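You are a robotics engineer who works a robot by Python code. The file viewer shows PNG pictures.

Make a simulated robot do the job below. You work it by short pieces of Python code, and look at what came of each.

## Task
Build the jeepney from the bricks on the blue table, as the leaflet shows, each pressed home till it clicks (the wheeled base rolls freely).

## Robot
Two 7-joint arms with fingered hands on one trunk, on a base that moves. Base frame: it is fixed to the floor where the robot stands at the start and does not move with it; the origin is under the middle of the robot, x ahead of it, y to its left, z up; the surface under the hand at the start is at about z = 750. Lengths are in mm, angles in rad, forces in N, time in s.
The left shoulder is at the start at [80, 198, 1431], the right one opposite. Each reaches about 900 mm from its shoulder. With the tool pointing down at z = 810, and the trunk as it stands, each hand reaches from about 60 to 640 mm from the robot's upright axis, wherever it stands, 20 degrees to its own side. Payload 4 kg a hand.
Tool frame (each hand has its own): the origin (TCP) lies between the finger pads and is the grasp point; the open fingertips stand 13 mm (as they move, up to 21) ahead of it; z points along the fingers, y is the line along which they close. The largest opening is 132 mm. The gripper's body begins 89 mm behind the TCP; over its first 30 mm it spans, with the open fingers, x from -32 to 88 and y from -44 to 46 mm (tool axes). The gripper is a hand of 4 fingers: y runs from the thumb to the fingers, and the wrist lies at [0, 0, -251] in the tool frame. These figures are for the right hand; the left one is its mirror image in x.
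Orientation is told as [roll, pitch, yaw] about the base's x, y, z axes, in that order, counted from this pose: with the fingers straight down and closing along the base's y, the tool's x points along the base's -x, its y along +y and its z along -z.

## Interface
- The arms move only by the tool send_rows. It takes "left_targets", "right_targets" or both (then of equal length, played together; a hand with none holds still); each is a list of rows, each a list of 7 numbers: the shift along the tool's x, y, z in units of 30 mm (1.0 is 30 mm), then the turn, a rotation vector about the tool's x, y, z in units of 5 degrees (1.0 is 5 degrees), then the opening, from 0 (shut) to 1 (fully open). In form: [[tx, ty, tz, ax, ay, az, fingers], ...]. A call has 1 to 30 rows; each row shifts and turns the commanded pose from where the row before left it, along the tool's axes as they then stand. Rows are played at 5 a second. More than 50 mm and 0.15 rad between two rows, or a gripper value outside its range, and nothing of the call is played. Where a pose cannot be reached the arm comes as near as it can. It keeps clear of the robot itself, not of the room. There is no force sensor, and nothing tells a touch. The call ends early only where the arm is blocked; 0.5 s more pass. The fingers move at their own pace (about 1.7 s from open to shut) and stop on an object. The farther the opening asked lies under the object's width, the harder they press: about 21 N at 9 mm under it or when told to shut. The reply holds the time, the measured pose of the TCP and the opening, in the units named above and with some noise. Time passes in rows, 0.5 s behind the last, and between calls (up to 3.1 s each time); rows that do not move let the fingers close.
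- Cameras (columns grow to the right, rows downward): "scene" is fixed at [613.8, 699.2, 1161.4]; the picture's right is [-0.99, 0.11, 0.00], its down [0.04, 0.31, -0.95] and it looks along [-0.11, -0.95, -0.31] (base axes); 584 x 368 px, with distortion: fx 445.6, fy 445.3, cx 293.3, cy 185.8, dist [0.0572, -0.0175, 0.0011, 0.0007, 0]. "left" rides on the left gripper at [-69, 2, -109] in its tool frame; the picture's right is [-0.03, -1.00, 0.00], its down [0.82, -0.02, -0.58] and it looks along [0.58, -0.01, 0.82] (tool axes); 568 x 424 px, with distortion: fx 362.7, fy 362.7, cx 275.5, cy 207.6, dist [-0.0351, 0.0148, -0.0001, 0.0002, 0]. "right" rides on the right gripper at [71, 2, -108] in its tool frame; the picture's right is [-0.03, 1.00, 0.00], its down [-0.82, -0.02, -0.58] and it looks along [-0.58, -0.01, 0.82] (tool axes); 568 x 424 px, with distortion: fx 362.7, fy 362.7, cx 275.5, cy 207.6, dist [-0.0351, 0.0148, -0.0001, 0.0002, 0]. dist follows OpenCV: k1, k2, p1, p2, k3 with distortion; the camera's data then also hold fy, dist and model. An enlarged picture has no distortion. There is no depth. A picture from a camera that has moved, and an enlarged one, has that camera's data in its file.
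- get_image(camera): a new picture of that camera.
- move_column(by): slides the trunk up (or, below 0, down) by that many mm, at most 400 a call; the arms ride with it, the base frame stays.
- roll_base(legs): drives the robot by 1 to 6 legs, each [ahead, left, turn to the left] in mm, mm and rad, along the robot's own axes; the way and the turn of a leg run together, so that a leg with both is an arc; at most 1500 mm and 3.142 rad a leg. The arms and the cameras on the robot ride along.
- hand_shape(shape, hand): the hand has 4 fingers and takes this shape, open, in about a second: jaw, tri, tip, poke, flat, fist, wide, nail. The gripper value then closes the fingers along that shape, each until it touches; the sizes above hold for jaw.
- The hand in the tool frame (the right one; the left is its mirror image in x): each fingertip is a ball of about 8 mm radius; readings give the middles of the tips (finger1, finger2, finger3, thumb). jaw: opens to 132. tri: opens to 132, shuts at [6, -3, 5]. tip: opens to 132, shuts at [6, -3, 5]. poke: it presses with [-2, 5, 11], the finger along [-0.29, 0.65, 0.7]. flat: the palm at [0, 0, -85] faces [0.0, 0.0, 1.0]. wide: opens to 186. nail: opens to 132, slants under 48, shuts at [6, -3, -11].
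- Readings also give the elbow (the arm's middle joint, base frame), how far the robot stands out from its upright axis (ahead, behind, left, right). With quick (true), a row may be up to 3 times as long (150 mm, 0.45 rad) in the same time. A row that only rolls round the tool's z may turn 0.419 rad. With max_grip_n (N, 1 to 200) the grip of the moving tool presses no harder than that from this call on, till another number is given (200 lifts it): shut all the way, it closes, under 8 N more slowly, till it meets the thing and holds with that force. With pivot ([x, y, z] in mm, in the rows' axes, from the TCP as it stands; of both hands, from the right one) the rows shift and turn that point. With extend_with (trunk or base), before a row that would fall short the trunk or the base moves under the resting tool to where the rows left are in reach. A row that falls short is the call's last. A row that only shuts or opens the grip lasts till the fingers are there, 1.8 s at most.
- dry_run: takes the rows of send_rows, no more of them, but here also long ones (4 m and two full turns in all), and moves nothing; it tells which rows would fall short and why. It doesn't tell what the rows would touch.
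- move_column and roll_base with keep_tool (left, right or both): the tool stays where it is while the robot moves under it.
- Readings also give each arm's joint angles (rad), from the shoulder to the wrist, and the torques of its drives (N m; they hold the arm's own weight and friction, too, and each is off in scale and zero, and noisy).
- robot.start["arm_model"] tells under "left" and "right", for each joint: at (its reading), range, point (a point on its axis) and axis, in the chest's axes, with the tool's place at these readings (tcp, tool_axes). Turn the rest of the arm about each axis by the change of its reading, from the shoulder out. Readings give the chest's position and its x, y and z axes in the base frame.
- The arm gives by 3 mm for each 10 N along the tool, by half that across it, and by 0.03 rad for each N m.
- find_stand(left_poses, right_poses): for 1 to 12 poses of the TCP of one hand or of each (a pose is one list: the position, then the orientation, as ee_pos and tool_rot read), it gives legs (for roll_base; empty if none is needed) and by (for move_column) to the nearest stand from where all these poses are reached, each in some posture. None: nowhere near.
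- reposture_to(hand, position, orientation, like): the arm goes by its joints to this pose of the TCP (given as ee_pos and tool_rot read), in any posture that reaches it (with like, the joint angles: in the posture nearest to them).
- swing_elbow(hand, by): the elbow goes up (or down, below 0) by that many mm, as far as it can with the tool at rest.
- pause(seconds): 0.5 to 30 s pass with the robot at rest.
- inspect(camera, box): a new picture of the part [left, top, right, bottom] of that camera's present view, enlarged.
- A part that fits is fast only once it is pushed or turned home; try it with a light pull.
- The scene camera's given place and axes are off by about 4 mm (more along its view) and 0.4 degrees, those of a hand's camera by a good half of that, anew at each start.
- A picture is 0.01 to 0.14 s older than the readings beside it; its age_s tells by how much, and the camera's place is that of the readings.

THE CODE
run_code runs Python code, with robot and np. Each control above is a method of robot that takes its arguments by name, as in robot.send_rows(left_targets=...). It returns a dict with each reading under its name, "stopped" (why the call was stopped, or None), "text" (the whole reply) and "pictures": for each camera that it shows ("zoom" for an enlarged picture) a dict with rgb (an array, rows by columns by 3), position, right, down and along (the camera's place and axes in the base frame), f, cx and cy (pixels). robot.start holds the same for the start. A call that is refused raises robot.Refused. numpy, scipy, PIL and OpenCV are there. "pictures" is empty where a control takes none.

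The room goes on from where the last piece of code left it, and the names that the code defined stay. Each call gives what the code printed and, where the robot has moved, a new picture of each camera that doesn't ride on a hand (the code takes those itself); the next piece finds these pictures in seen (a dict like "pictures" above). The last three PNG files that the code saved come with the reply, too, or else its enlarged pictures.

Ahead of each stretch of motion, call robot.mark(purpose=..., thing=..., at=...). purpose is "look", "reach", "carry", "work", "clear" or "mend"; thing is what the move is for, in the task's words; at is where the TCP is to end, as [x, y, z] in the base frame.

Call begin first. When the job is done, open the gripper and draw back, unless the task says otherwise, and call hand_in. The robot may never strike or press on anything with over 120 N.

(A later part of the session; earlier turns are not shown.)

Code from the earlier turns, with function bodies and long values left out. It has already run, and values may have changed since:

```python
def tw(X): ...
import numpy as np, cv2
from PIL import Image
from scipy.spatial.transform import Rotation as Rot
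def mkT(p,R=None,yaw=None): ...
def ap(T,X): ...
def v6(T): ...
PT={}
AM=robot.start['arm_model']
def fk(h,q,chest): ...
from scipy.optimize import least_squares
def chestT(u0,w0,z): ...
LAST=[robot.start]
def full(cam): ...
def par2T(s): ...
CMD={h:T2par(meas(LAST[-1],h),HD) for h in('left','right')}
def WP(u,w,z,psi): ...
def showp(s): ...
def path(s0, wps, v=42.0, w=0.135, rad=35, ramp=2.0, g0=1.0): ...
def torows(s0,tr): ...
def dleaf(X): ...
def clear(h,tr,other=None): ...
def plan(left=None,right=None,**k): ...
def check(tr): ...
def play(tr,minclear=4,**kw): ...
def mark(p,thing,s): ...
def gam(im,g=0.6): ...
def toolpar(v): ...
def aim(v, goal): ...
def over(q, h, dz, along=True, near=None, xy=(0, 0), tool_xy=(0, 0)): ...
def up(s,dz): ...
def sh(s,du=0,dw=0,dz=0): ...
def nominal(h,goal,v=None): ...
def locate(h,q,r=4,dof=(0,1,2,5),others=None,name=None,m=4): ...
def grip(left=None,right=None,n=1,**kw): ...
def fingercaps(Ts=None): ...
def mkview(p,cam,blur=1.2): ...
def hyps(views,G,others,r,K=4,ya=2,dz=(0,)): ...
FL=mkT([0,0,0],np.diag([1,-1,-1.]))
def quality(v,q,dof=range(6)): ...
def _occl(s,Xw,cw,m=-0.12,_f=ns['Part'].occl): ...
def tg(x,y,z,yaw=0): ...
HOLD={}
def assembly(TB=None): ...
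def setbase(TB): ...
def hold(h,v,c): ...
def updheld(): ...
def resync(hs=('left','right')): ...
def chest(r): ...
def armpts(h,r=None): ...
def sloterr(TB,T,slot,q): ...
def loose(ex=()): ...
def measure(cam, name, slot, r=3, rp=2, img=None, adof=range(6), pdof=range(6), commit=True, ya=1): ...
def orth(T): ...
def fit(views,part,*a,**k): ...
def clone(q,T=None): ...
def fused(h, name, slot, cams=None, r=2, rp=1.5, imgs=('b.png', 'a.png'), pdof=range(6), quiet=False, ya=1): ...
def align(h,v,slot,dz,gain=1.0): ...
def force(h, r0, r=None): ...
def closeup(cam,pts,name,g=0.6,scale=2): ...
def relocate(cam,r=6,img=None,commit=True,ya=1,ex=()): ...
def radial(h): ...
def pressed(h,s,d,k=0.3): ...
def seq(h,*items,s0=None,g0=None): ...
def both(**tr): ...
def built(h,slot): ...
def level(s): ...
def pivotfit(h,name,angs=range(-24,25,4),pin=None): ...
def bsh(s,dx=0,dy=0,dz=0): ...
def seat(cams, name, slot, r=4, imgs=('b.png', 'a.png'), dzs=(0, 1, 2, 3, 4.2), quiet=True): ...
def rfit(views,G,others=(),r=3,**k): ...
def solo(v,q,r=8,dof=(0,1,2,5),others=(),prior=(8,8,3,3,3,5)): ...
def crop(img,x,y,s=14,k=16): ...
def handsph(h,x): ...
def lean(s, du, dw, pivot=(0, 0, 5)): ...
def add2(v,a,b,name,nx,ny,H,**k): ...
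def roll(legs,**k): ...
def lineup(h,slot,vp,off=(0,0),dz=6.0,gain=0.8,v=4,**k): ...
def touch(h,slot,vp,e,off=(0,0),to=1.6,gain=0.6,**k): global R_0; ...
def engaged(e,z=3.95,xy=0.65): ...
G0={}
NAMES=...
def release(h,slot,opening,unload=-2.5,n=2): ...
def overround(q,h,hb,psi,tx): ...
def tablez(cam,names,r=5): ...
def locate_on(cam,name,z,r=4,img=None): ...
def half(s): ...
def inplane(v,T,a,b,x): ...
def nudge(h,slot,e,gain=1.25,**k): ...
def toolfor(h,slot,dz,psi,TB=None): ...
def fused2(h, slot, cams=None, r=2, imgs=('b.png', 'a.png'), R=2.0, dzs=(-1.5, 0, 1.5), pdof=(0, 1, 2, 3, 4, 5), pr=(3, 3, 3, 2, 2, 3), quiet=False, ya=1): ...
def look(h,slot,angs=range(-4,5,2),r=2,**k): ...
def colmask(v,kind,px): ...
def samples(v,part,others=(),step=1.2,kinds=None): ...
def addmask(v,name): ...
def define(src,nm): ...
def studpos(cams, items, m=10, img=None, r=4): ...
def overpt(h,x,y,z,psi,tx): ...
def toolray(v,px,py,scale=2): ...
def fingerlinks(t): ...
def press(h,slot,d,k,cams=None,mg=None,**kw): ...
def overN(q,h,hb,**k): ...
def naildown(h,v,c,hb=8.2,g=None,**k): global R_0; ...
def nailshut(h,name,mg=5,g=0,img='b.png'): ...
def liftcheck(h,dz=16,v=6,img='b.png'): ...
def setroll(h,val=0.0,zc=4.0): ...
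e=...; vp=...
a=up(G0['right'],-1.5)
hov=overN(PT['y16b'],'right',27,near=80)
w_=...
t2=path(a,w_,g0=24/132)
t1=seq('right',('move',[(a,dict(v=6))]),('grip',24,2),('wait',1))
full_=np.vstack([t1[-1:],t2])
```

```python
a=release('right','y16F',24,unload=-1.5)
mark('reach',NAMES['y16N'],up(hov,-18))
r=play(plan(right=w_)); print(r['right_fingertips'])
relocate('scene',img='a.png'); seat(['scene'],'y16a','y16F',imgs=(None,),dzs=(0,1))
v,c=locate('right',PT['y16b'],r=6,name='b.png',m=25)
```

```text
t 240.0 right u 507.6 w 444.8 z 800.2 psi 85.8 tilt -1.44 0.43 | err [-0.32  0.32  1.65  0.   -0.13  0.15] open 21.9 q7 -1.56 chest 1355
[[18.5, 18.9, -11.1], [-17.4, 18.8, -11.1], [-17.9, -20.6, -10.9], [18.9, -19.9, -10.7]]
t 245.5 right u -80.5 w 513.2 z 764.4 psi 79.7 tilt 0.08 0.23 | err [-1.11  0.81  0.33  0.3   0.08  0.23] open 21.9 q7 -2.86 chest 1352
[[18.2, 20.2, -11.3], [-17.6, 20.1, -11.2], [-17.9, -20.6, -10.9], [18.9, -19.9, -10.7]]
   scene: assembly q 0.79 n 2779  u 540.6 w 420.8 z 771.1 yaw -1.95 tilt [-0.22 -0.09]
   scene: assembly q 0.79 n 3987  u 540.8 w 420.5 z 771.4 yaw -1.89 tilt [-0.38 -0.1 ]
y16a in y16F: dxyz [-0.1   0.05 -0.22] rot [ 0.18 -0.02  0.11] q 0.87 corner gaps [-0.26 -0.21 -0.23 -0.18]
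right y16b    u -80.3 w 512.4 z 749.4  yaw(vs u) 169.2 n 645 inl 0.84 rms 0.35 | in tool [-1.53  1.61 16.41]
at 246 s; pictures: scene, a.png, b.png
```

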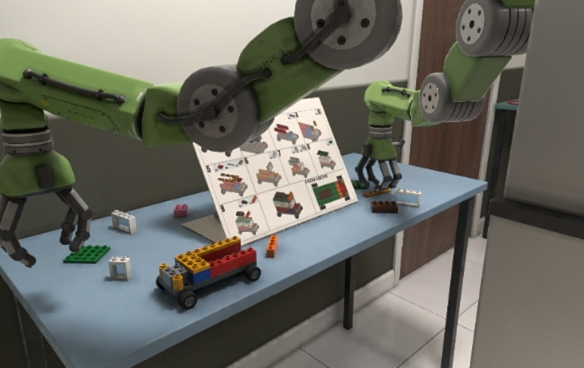

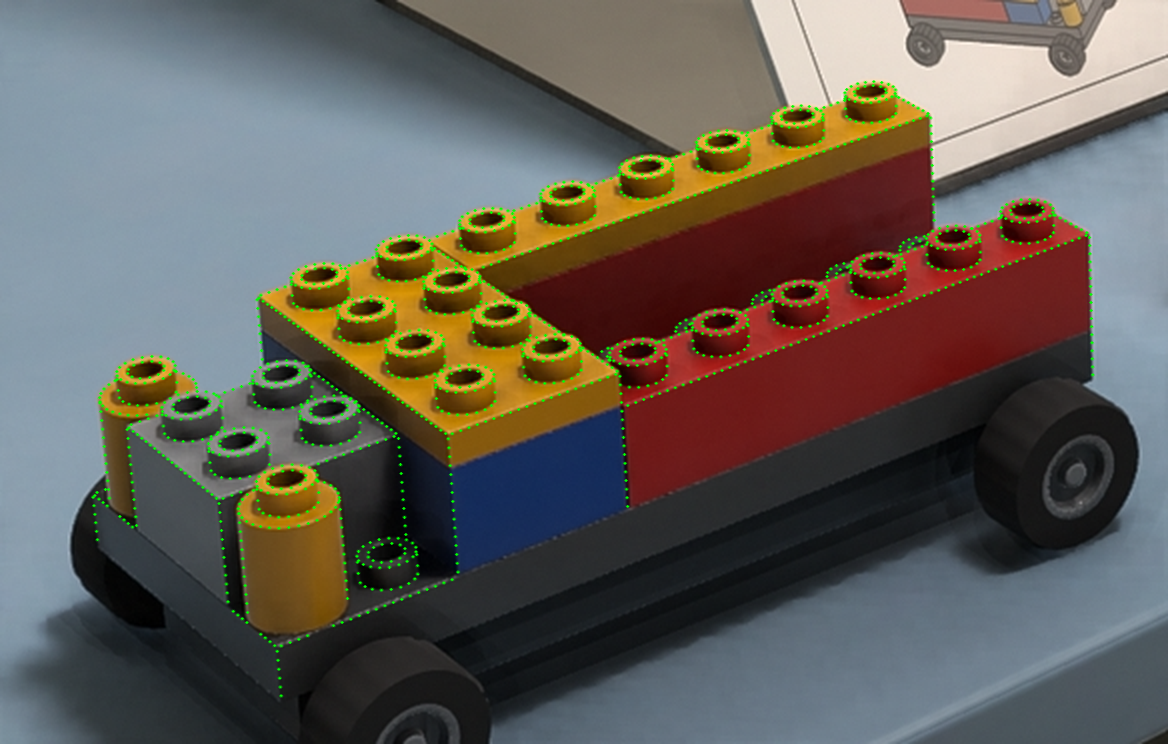

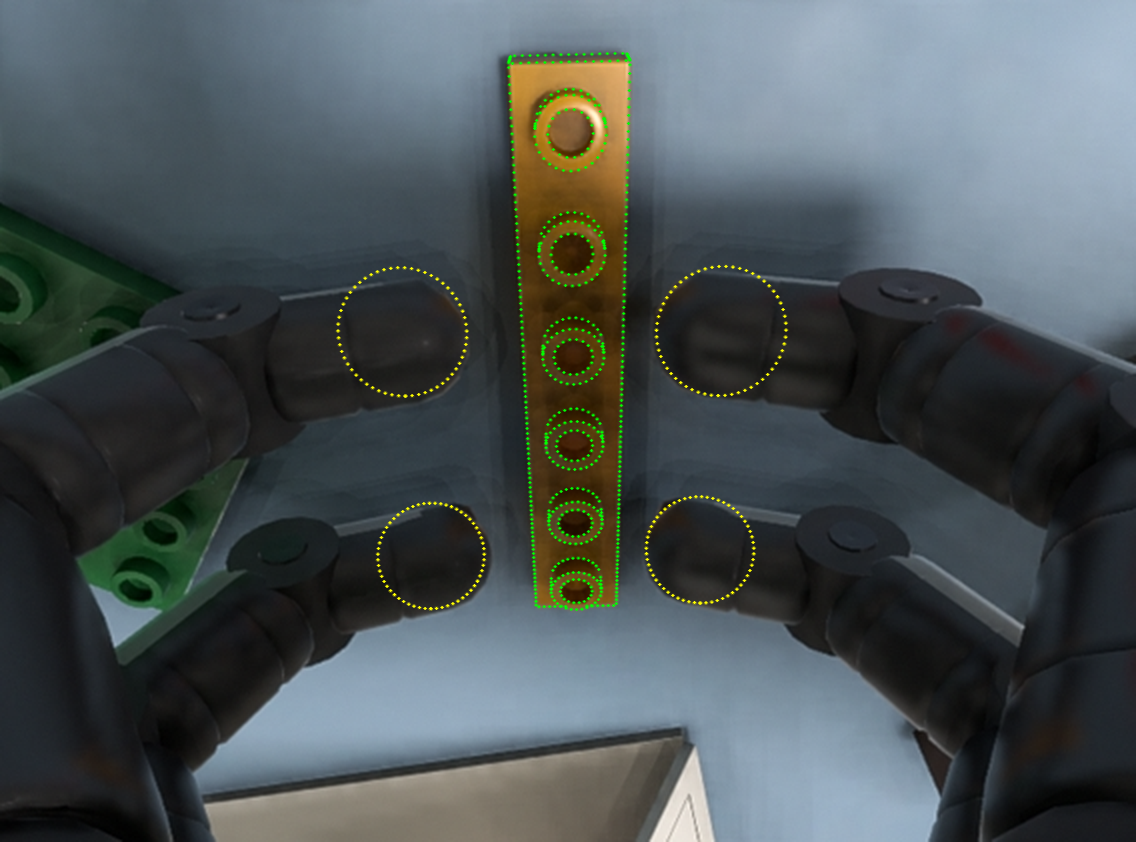

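```python
v,c=naildown('right',v,c,hb=8.5)
v,c=nailshut('right','y16b')
e=v6(HOLD['right'][1]@FL)
if abs(e[1])<1.5 and abs(e[2]+1.7)<1.2:
    mark('carry',NAMES['y16N'],toolfor('right','y16N',0,90))
    v,c=liftcheck('right',18,img='a.png')
```

```text
t 247.2 right u -77.4 w 512.0 z 747.7 psi 79.3 tilt 0.05 -0.36 | err [ 0.21  0.88  2.54  0.28  0.05 -0.36] open 23.7 q7 -2.89 chest 1352
[[18.2, 20.2, -11.3], [-17.6, 20.1, -11.2], [-17.9, -20.6, -10.9], [18.9, -19.9, -10.7]] [ 2.95 -1.97  6.08]
right y16b    u -80.1 w 511.7 z 750.0  yaw(vs u) 169.3 n 644 inl 0.82 rms 0.37 | in tool [ 0.47  0.66 -1.65]
t 248.3 right u -78.0 w 512.0 z 747.4 psi 79.2 tilt 0.05 -0.36 | err [-0.35  0.95  2.24  0.16  0.05 -0.36] open 13.3 q7 -2.89 chest 1352
[[18.0, 14.5, -11.7], [-18.3, 12.0, -11.0], [-18.1, -13.5, -10.8], [18.4, -13.1, -11.6]] [ 1.02 -0.85  4.23]
right y16b    u -80.5 w 512.5 z 750.0  yaw(vs u) 169.0 n 644 inl 0.75 rms 0.41 | in tool [ 0.12 -0.02 -1.93]
   in tool [ 0.12 -0.02 -1.93  0.62  0.47  0.22]
t 249.6 right u -77.4 w 512.3 z 762.5 psi 79.2 tilt 0.05 -0.36 | err [ 0.19  1.24 -0.66  0.16  0.05 -0.36] open 12.0 q7 -2.85 chest 1352
[[17.9, 13.5, -11.6], [-18.3, 12.0, -11.0], [-18.6, -13.2, -10.4], [18.4, -13.1, -11.6]]
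right y16b    u -79.2 w 513.0 z 764.0  yaw(vs u) 169.8 n 643 inl 0.68 rms 0.42 | in tool [ 0.03 -0.26  1.48]
   in tool [ 0.03 -0.26  1.48 -0.28 -0.34 -0.58] rose 13.95803606392235
at 250 s; pictures: scene, b.png, a.png
```

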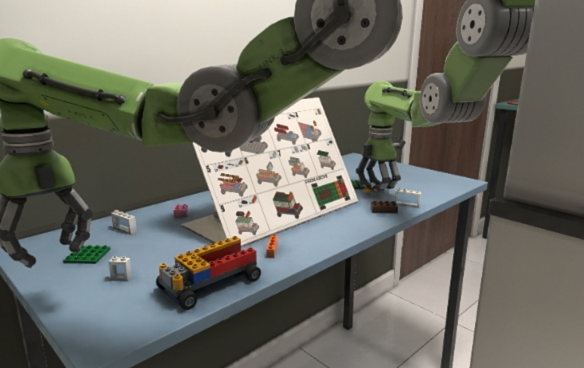

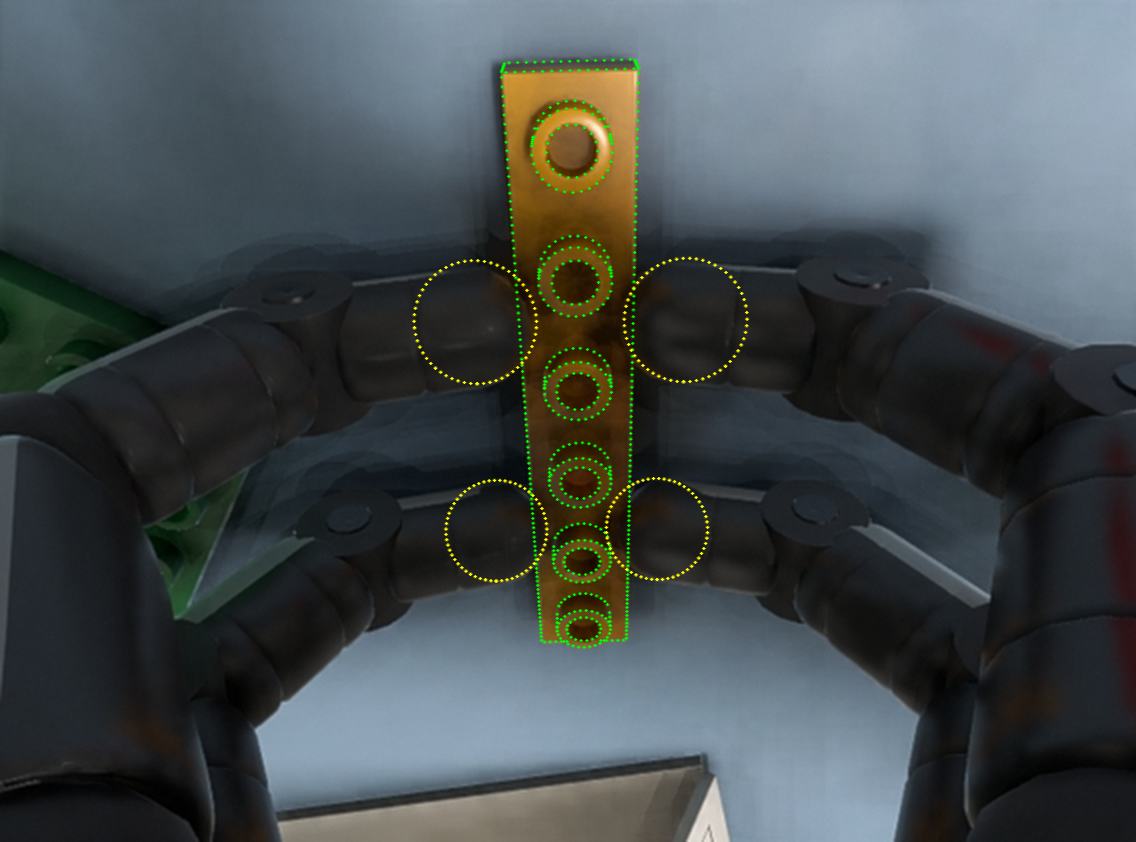

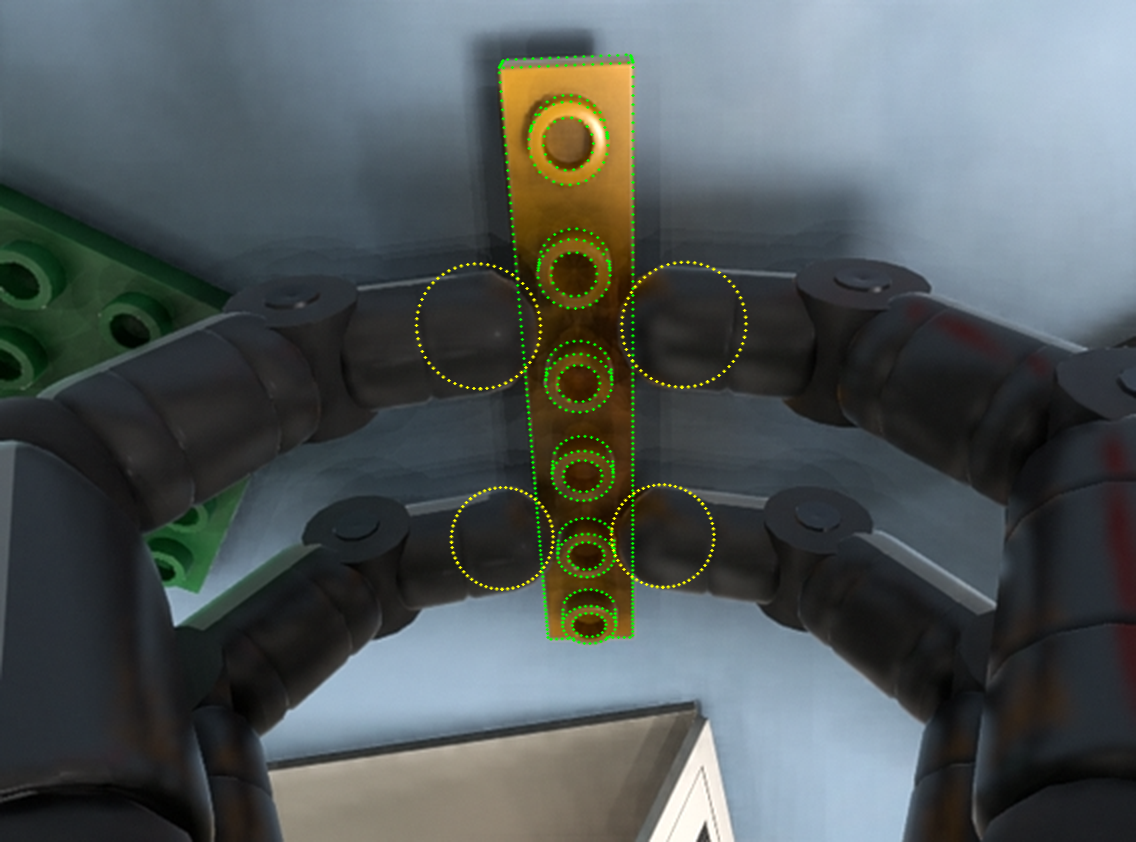

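```python
relocate('scene'); setroll('right',-0.3)
hov=bsh(level(toolfor('right','y16N',13,90)),-3,0); hov=sh(hov,-0.5,1.5,-1); print(showp(hov))
tr=plan(right=[(sh(CMD['right'],5,-10,68),dict(v=18,r=30)),(WP(50,435,836,82),dict(v=30,r=80)),(sh(hov,-65,12,20),dict(v=34,r=40)),(hov,dict(v=14))],ramp=3); check(tr)
r=play(tr); print(r['right_fingertips'])
vp,e=look('right','y16N',r=5,pr=(3,3,3,0.7,2,3))
```

```text
scene: assembly q 0.79 n 2781  u 540.7 w 420.7 z 771.2 yaw -1.93 tilt [-0.23 -0.11]
in tool [ 0.03 -0.26  1.48 -0.3  -0.34 -0.58]
u 506.0 w 396.6 z 813.3 psi 87.5 tilt 0.00 0.00
right 27 rows; clearance leaflet/other hand (np.float64(39.0), np.float64(162.0))
every row is in reach
right fingertips at the last pose, as now bent (base frame): [[620.0, -10.0, 827.0], [649.0, 10.0, 826.0], [664.0, -11.0, 826.0], [635.0, -32.0, 827.0]]
t 256.1 right u 505.2 w 396.6 z 815.9 psi 87.9 tilt -0.05 -0.03 | err [-0.78  0.06  2.61  0.39 -0.05 -0.03] open 10.2 q7 -1.49 chest 1353
[[18.1, 12.3, -10.6], [-17.2, 11.9, -11.1], [-18.4, -10.9, -10.7], [18.4, -13.2, -11.2]]
   right: assembly q 0.75 n 3468  u 538.7 w 422.4 z 771.5 yaw -2.11 tilt [-0.04  0.02]
   scene: assembly q 0.74 n 3880  u 540.4 w 421.1 z 771.0 yaw -1.98 tilt [-0.04 -0.03]
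y16b vs y16N: dxyz [-3.99 -0.82 12.75] rot [-0.08 -0.23  0.43] q 0.65 | others [(0.65, [-4.0, -0.8, 12.8]), (0.64, [-4.1, -0.8, 12.9])]
      in tool [-0.33 -0.63  2.96  0.13 -0.19 -0.49]
at 256 s; pictures: scene, b.png, a.png
```

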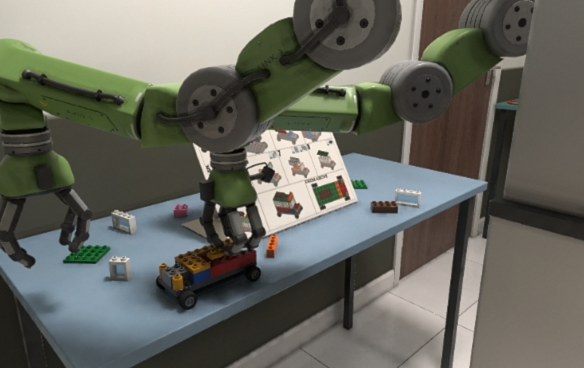

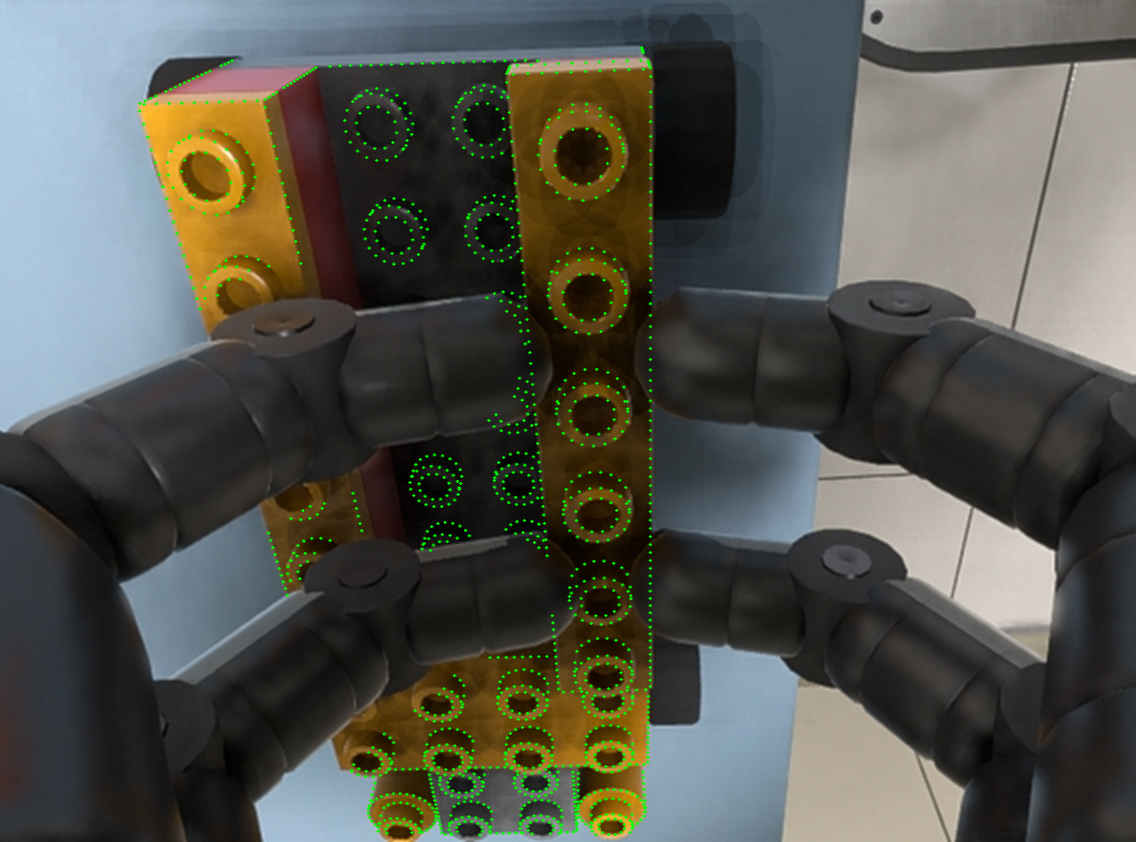

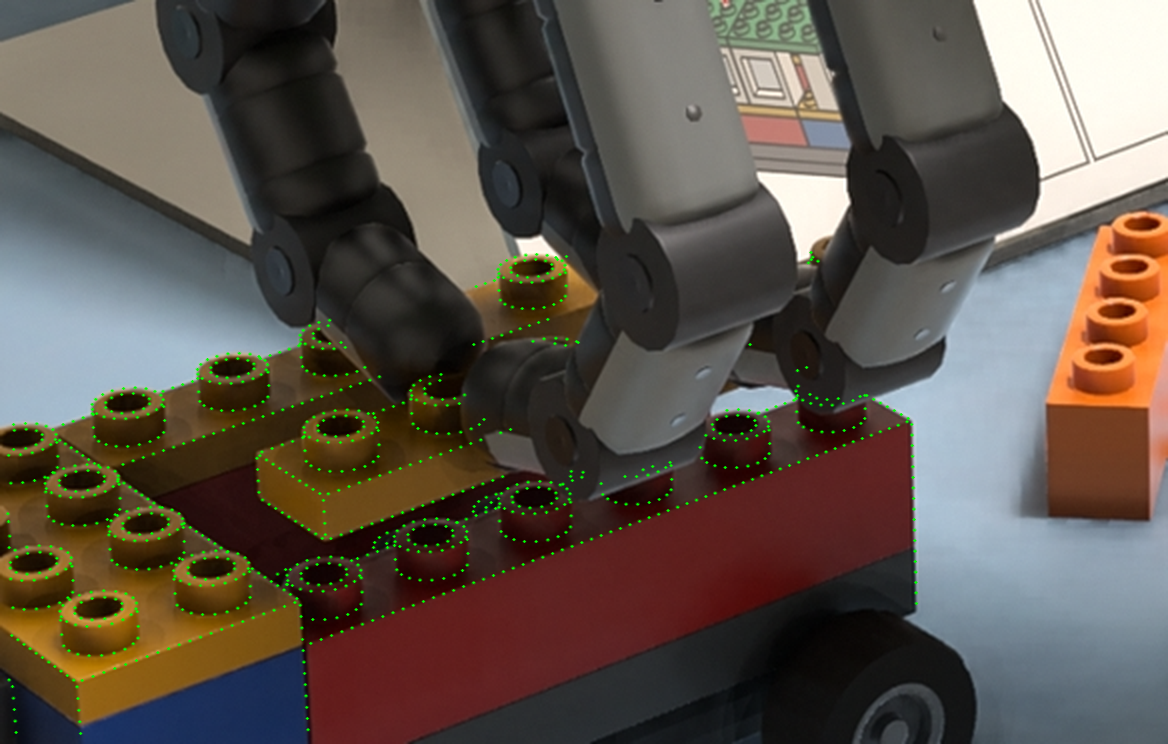

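```python
vp,e=lineup('right','y16N',vp,off=(-1.0,0),dz=6.0,gain=0.8,v=4,pr=(3,3,3,0.7,2,3))
```

```text
t 257.3 right u 508.9 w 394.8 z 809.8 psi 87.4 tilt 0.06 0.11 | err [-0.15 -1.1   3.26  0.3   0.11 -0.07] open 10.2 q7 -1.49 chest 1353
   right: assembly q 0.75 n 3570  u 537.6 w 422.7 z 772.2 yaw -2.20 tilt [0.01 0.01]
   scene: assembly q 0.72 n 3088  u 540.5 w 421.0 z 771.1 yaw -1.96 tilt [-0.11 -0.02]
y16b vs y16N: dxyz [-0.55  0.02  6.59] rot [-0.41 -0.02 -0.05] q 0.71 | others [(0.71, [-0.5, 0.0, 6.6]), (0.71, [-0.5, 0.0, 6.6])]
      in tool [-0.08 -0.56  2.31  0.47 -0.04 -0.49]
at 257 s; pictures: scene, b.png, a.png
```

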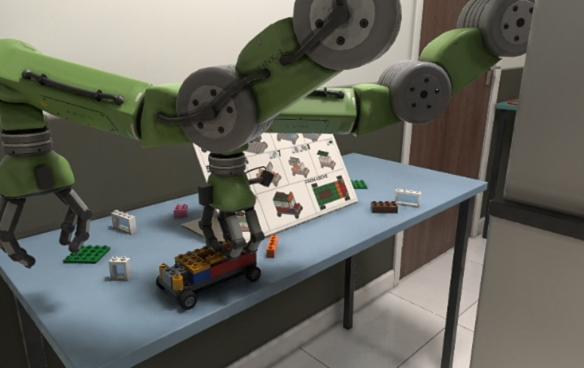

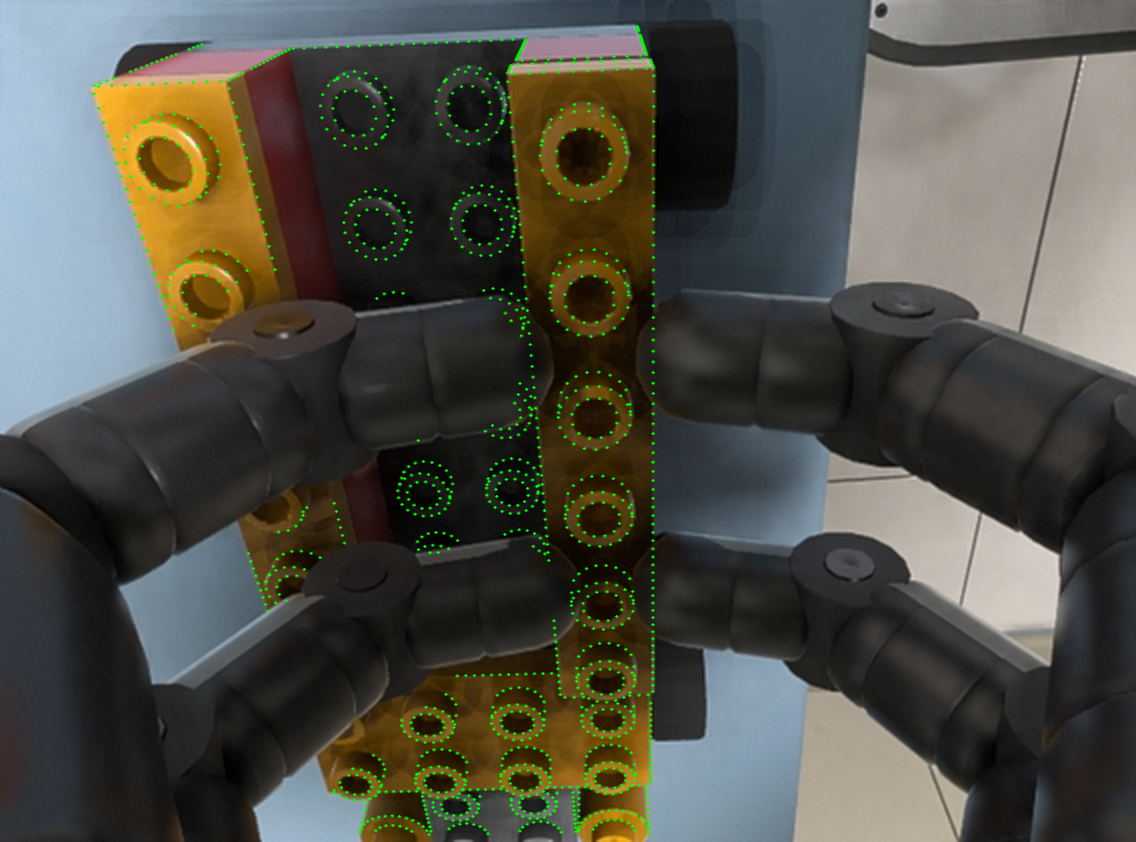

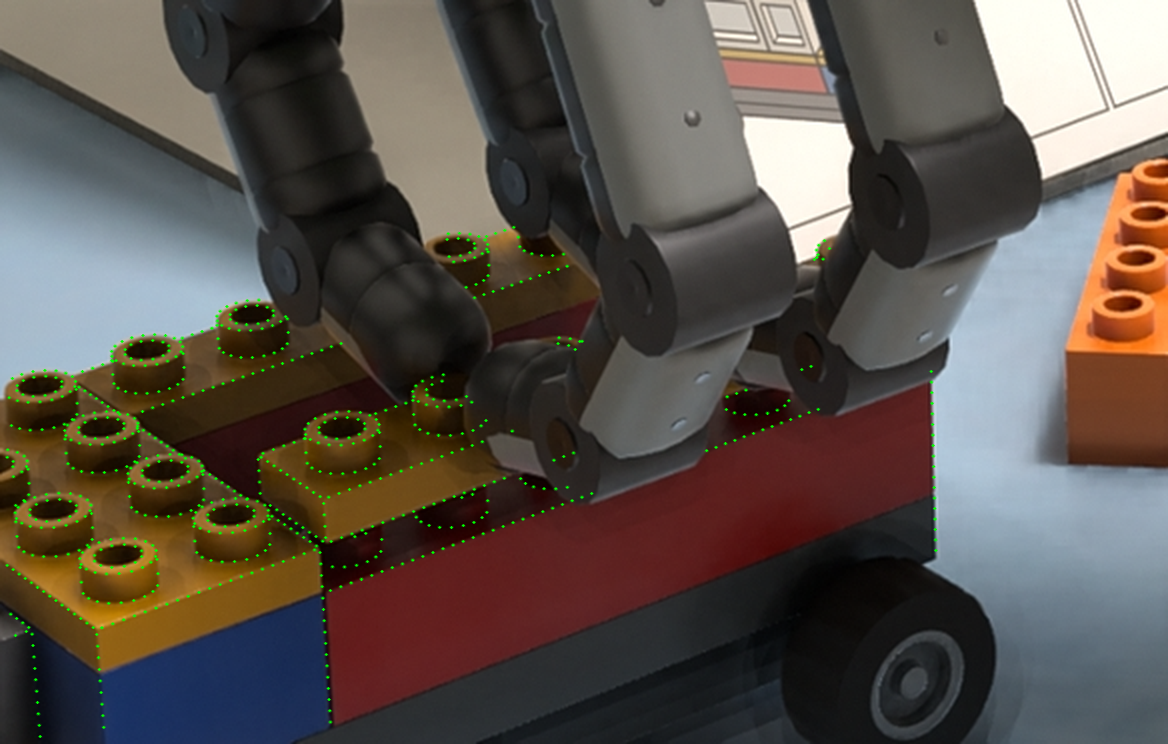

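```python
vp,e=touch('right','y16N',vp,e,off=(-0.25,0.25),to=1.5,gain=0.6,pr=(3,3,3,0.7,2,3))
if engaged(e): vp,e=press('right','y16N',18,0.29,mg=8)
```

```text
t 258.6 right u 509.9 w 394.6 z 806.5 psi 87.3 tilt 0.00 0.00 | err [ 0.53 -1.03  5.05  0.14 -0.14 -0.33] open 10.3 q7 -1.49 chest 1352
   F [1.86 0.84 1.1 ]
   right: assembly q 0.77 n 3587  u 537.8 w 422.5 z 772.1 yaw -2.31 tilt [ 0.04 -0.03]
   scene: assembly q 0.74 n 2861  u 540.7 w 420.8 z 771.1 yaw -2.09 tilt [-0.13 -0.05]
y16b vs y16N: dxyz [ 0.03 -0.07  3.42] rot [-0.13  0.16 -0.07] q 0.70 | others [(0.7, [0.0, -0.1, 3.4]), (0.7, [0.0, -0.1, 3.4])]
      in tool [-0.03 -0.75  2.22  0.13  0.24 -0.4 ]
t 260.3 right u 509.1 w 395.4 z 799.0 psi 87.2 tilt -0.12 -0.64 | err [ 4.04  2.81 13.65  0.14 -0.26 -0.97] open 13.3 q7 -1.51 chest 1352
   F [-0.33  0.35 24.97] [[18.4, 12.6, -13.6], [-18.8, 11.9, -12.2], [-17.8, -11.4, -13.0], [17.9, -13.6, -12.6]]
   right: assembly q 0.76 n 3495  u 538.1 w 421.9 z 771.9 yaw -2.18 tilt [-0.01  0.08]
   scene: assembly q 0.74 n 2736  u 540.3 w 420.9 z 771.1 yaw -2.11 tilt [-0.01  0.05]
y16b in y16N: dxyz [ 0.09 -0.01 -0.19] rot [-0.49 -0.13  0.02] q 0.69 corner gaps [-0.23 -0.36 -0.01 -0.14]
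      in tool [-0.11 -0.36  0.29  0.23  0.32 -0.44]
at 260 s; pictures: scene, b.png, a.png
```

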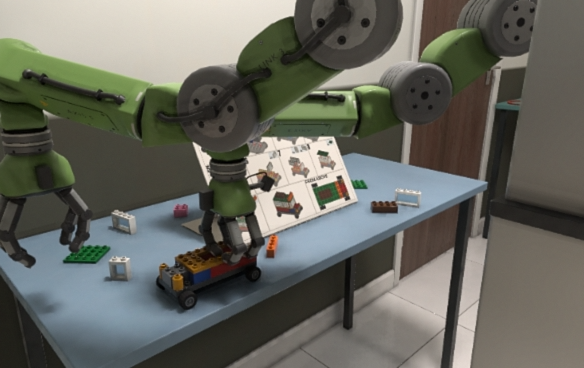

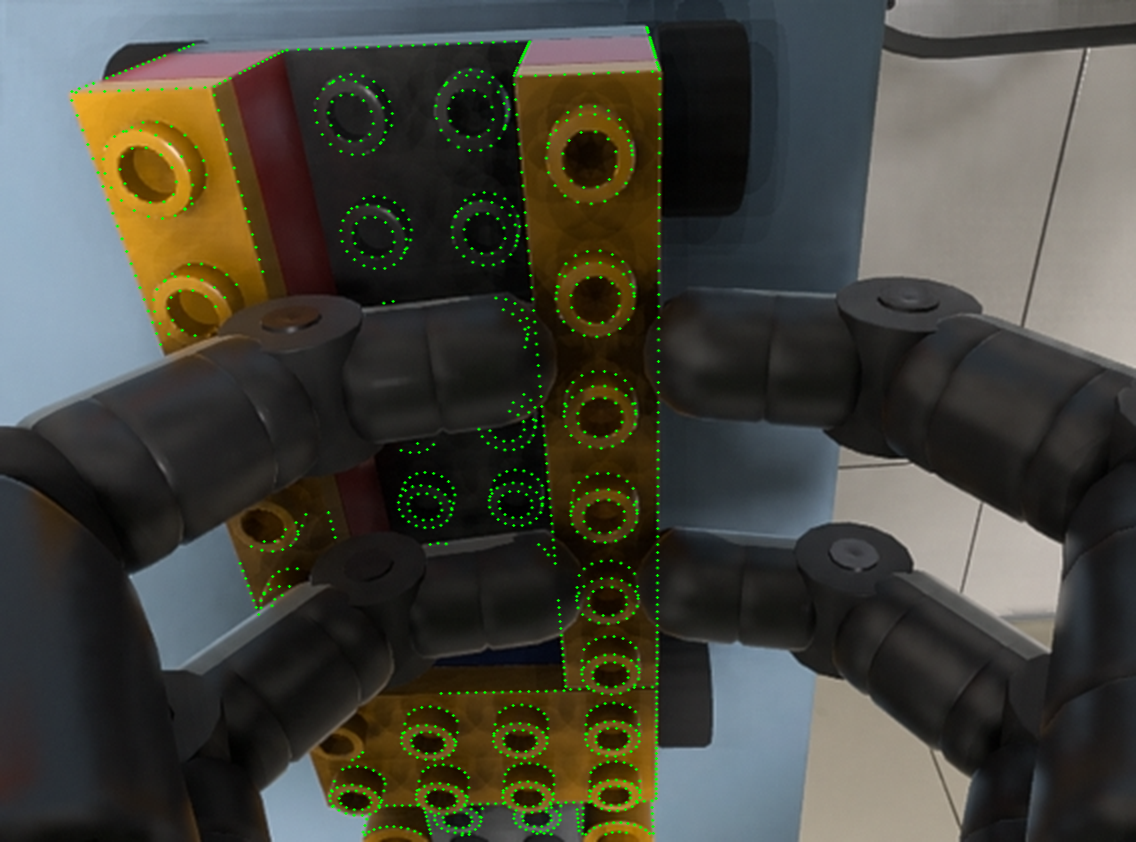

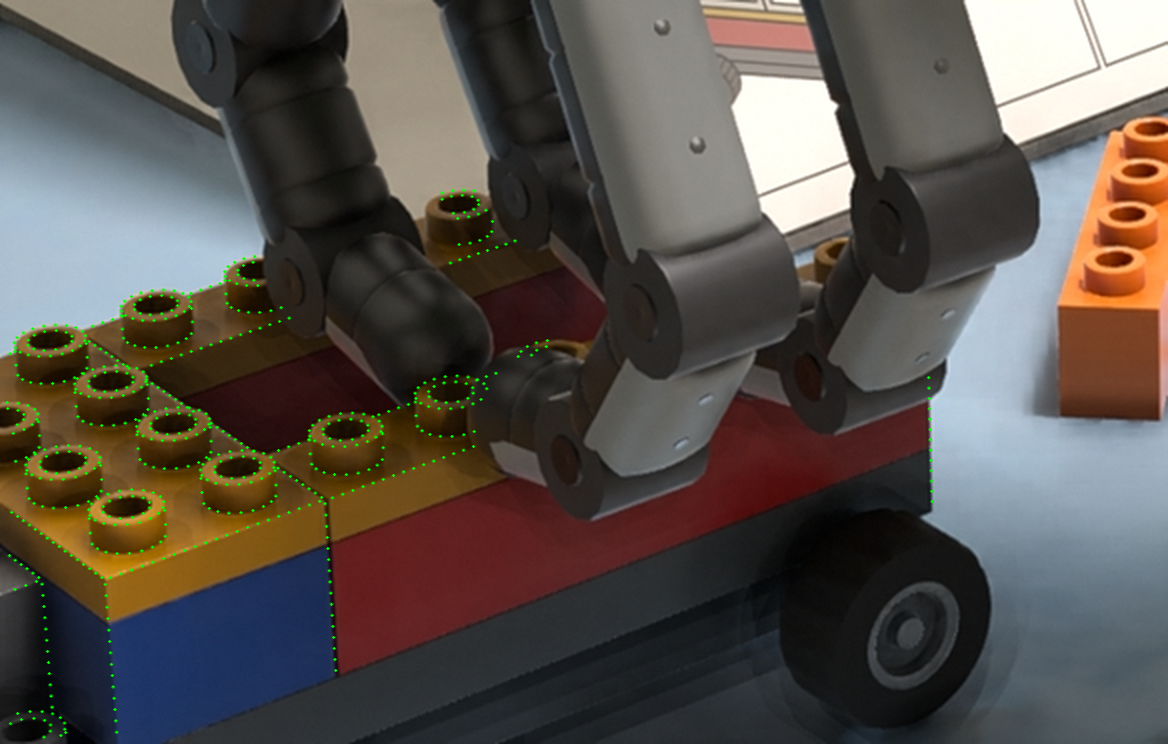

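```python
fv=full('scene'); z_=robot.inspect(camera='scene',box=[230,240,430,366])['pictures']['zoom']; vz=mkview(z_,'scene'); Image.fromarray(gam(vz.rgb,0.8)).resize((vz.w*2,vz.h*2),Image.LANCZOS).save('a.png')
m=AM['right']; P_=np.array(m['point']); print(P_,np.array(m['axis']),m['range'],m['at'])
print(np.linalg.norm(P_[3]-P_[1]),np.linalg.norm(P_[5]-P_[3]))
print(armpts('right'),armpts('left'),tw(LAST[-1]['right_elbow']))
print(LAST[-1]['stands out'],LAST[-1]['trunk travel left (down, up)'])
```

```text
[[  77.9 -196.3  100.4]
 [  78.  -196.4    0.4]
 [ -14.2 -133.8 -125.2]
 [  49.9 -177.3 -278.6]
 [ 136.  -235.7 -279.4]
 [ 297.5 -345.4 -209.3]
 [ 297.6 -345.5 -279.3]] [[ 0.   -0.   -1.  ]
 [-0.56 -0.83 -0.  ]
 [-0.56 -0.83 -0.  ]
 [-0.56 -0.83 -0.  ]
 [ 0.78 -0.53  0.34]
 [ 0.31 -0.81 -0.5 ]
 [ 0.   -0.   -1.  ]] [[-1.8675, 1.8675], [-1.15192, 2.16421], [-0.45379, 1.65806], [0.03491, 2.56563], [-2.86234, 2.86234], [-2.86234, 2.86234], [-3.00197, 3.00197]] [0.59655, -0.72728, 0.98192, 1.65963, 0.96063, -2.46842, -1.20672]
281.0612388786472 307.19026677289105
[[ 136.12  130.45 1452.31]
 [ 135.94  130.59 1352.31]
 [ 147.6   139.22 1185.03]
 [ 258.79  217.69 1080.1 ]
 [ 339.2   274.27 1046.09]
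 [ 508.81  393.64 1050.13]
 [ 509.08  394.04  980.13]] [[ 531.12  129.79 1451.77]
 [ 530.93  129.92 1351.77]
 [ 530.85  130.38 1183.84]
 [ 602.39  253.19 1087.44]
 [ 654.26  342.06 1071.87]
 [ 756.88  517.54 1113.85]
 [ 756.97  517.59 1043.85]] [ 256.67  220.77 1082.5 ]
[562.0, 275.0, 491.0, 291.0] [-762.0, 78.0]
at 260 s; pictures: a.png
```

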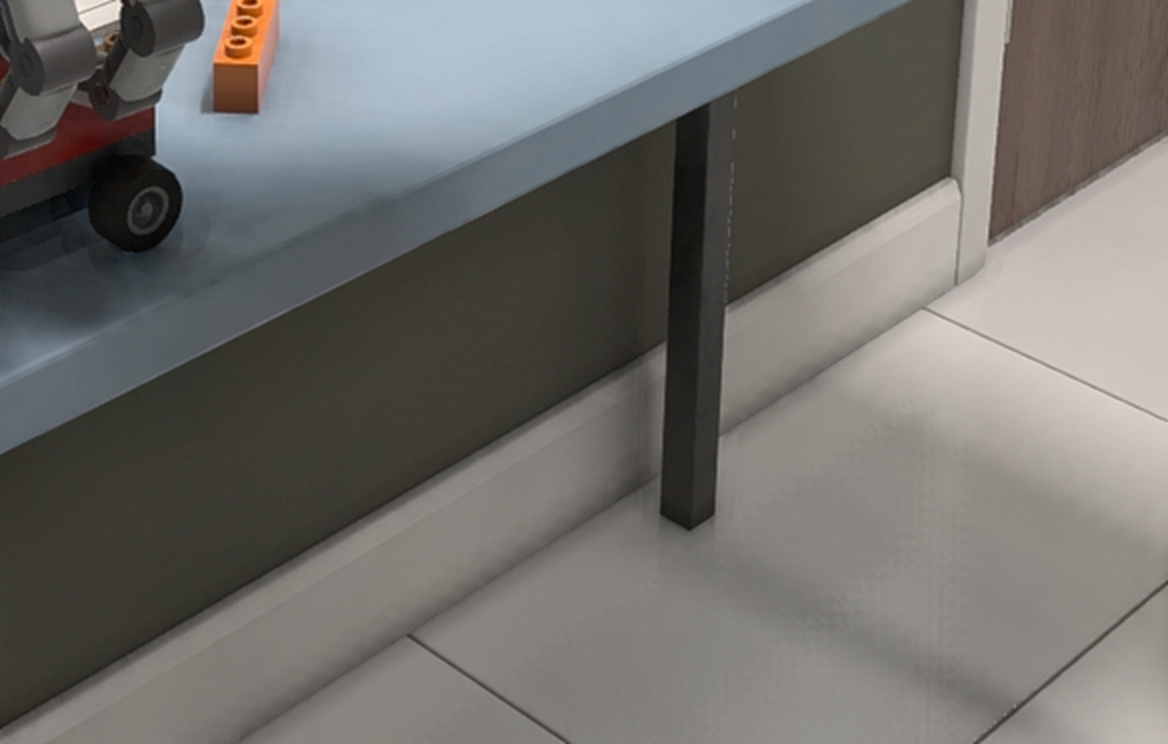

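```python
for px,py in[(240,741),(410,635),(925,307),(690,530)]: print(tw(vz.hit((px+.5)/2-.5,(py+.5)/2-.5,0)))
def armclear(h,q,ch):
    T,P_=fk(h,q,ch); X=np.array([P_[3]+(P_[5]-P_[3])*t for t in np.linspace(0,1,25)]); rr=np.interp(np.linspace(0,1,25),[0,0.15,0.3,1],[75,55,45,43])
    return (dleaf(X)-rr).min(),P_
def bestik(h,goal,ch,n=9):
    Tg=par2T(goal); out=[]; q0=np.array(LAST[-1][h+'_joint angles']); rg=np.array(AM[h]['range']); sg=1 if h=='right' else 1
    for q2 in np.linspace(rg[2,0]+.05,rg[2,1]-.05,n):
        def f(q):
            T,_=fk(h,q,ch); return np.r_[T[:3,3]-Tg[:3,3],300*Rot.from_matrix(T[:3,:3]@Tg[:3,:3].T).as_rotvec(),20*(q[2]-q2)]
        s=least_squares(f,np.clip(q0,rg[:,0]+.02,rg[:,1]-.02),bounds=(rg[:,0]+.01,rg[:,1]-.01),max_nfev=40)
        if np.linalg.norm(s.fun[:6])<2: out.append((armclear(h,s.x,ch)[0],s.x))
    return sorted(out,key=lambda x:x[0])
goal=WP(252.6,812.6,747,-7)
for u0 in(333,450):
  for w0 in(200,230,260):
    for zc in(1352,1390,1430):
        o=bestik('right',goal,chestT(u0,w0,zc),5); print(u0,w0,zc,[round(x[0]) for x in o],o[-1][1] if o else '')
```

```text
[ 19.47 872.06   0.  ]
[-132.67  871.03    0.  ]
[-736.3   873.25    0.  ]
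[-360.55  814.22    0.  ]
333 200 1352 [] 
333 200 1390 [] 
333 200 1430 [] 
333 230 1352 [-6, -3, 26] [-0.23  0.59  0.49  0.04  0.37 -1.32 -0.85]
333 230 1390 [] 
333 230 1430 [] 
333 260 1352 [-22, -20, 1, 20] [-0.24  0.33  0.79  0.04  0.39 -1.37 -0.82]
333 260 1390 [5, 8, 37] [-0.24  0.5   0.5   0.04  0.34 -1.23 -0.87]
333 260 1430 [] 
450 200 1352 [10, 17] [ 0.    0.76  0.1   0.32  0.4  -1.39 -1.05]
450 200 1390 [] 
450 200 1430 [] 
450 230 1352 [-16, -14, 17] [ 0.    0.45  0.6   0.12  0.39 -1.39 -1.06]
450 230 1390 [17, 22] [ 0.    0.65  0.1   0.39  0.38 -1.35 -1.07]
450 230 1430 [] 
450 260 1352 [-29, -27, -9, 17] [ 0.    0.23  0.9   0.04  0.39 -1.39 -1.06]
450 260 1390 [-5, -2, 27] [ 0.    0.36  0.6   0.14  0.37 -1.3  -1.09]
450 260 1430 [33, 55] [ 0.    0.73  0.1   0.06  0.28 -1.04 -1.17]
at 260 s; pictures: none, as the robot has not moved
```

```python
print(tw(full('scene').T[:3,3]))
for cam in('left','right'):
    p=robot.get_image(camera=cam)['pictures'][cam]; Image.fromarray(gam(p['rgb'],0.7)).resize((p['rgb'].shape[1]*2,p['rgb'].shape[0]*2),Image.LANCZOS).save(cam+'.png')
p=robot.get_image(camera='scene')['pictures']['scene']; Image.fromarray(gam(p['rgb'],0.7)).resize((1168,736),Image.LANCZOS).save('scene.png')
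print(robot.start['stands out'] if 'stands out' in robot.start else robot.start.keys())
print([r_['stands out'] for r_ in LAST[:400:12]])
```

```text
[ 919.63 -188.81 1161.07]
[554.0, 275.0, 289.0, 430.0]
[[554.0, 275.0, 289.0, 430.0], [409.0, 275.0, 533.0, 477.0], [393.0, 275.0, 404.0, 549.0], [394.0, 275.0, 392.0, 549.0], [478.0, 275.0, 278.0, 275.0], [513.0, 275.0, 353.0, 283.0], [434.0, 275.0, 346.0, 284.0], [564.0, 275.0, 491.0, 289.0], [563.0, 275.0, 491.0, 283.0], [563.0, 275.0, 491.0, 290.0]]
at 260 s; pictures: left.png, right.png, scene.png
```

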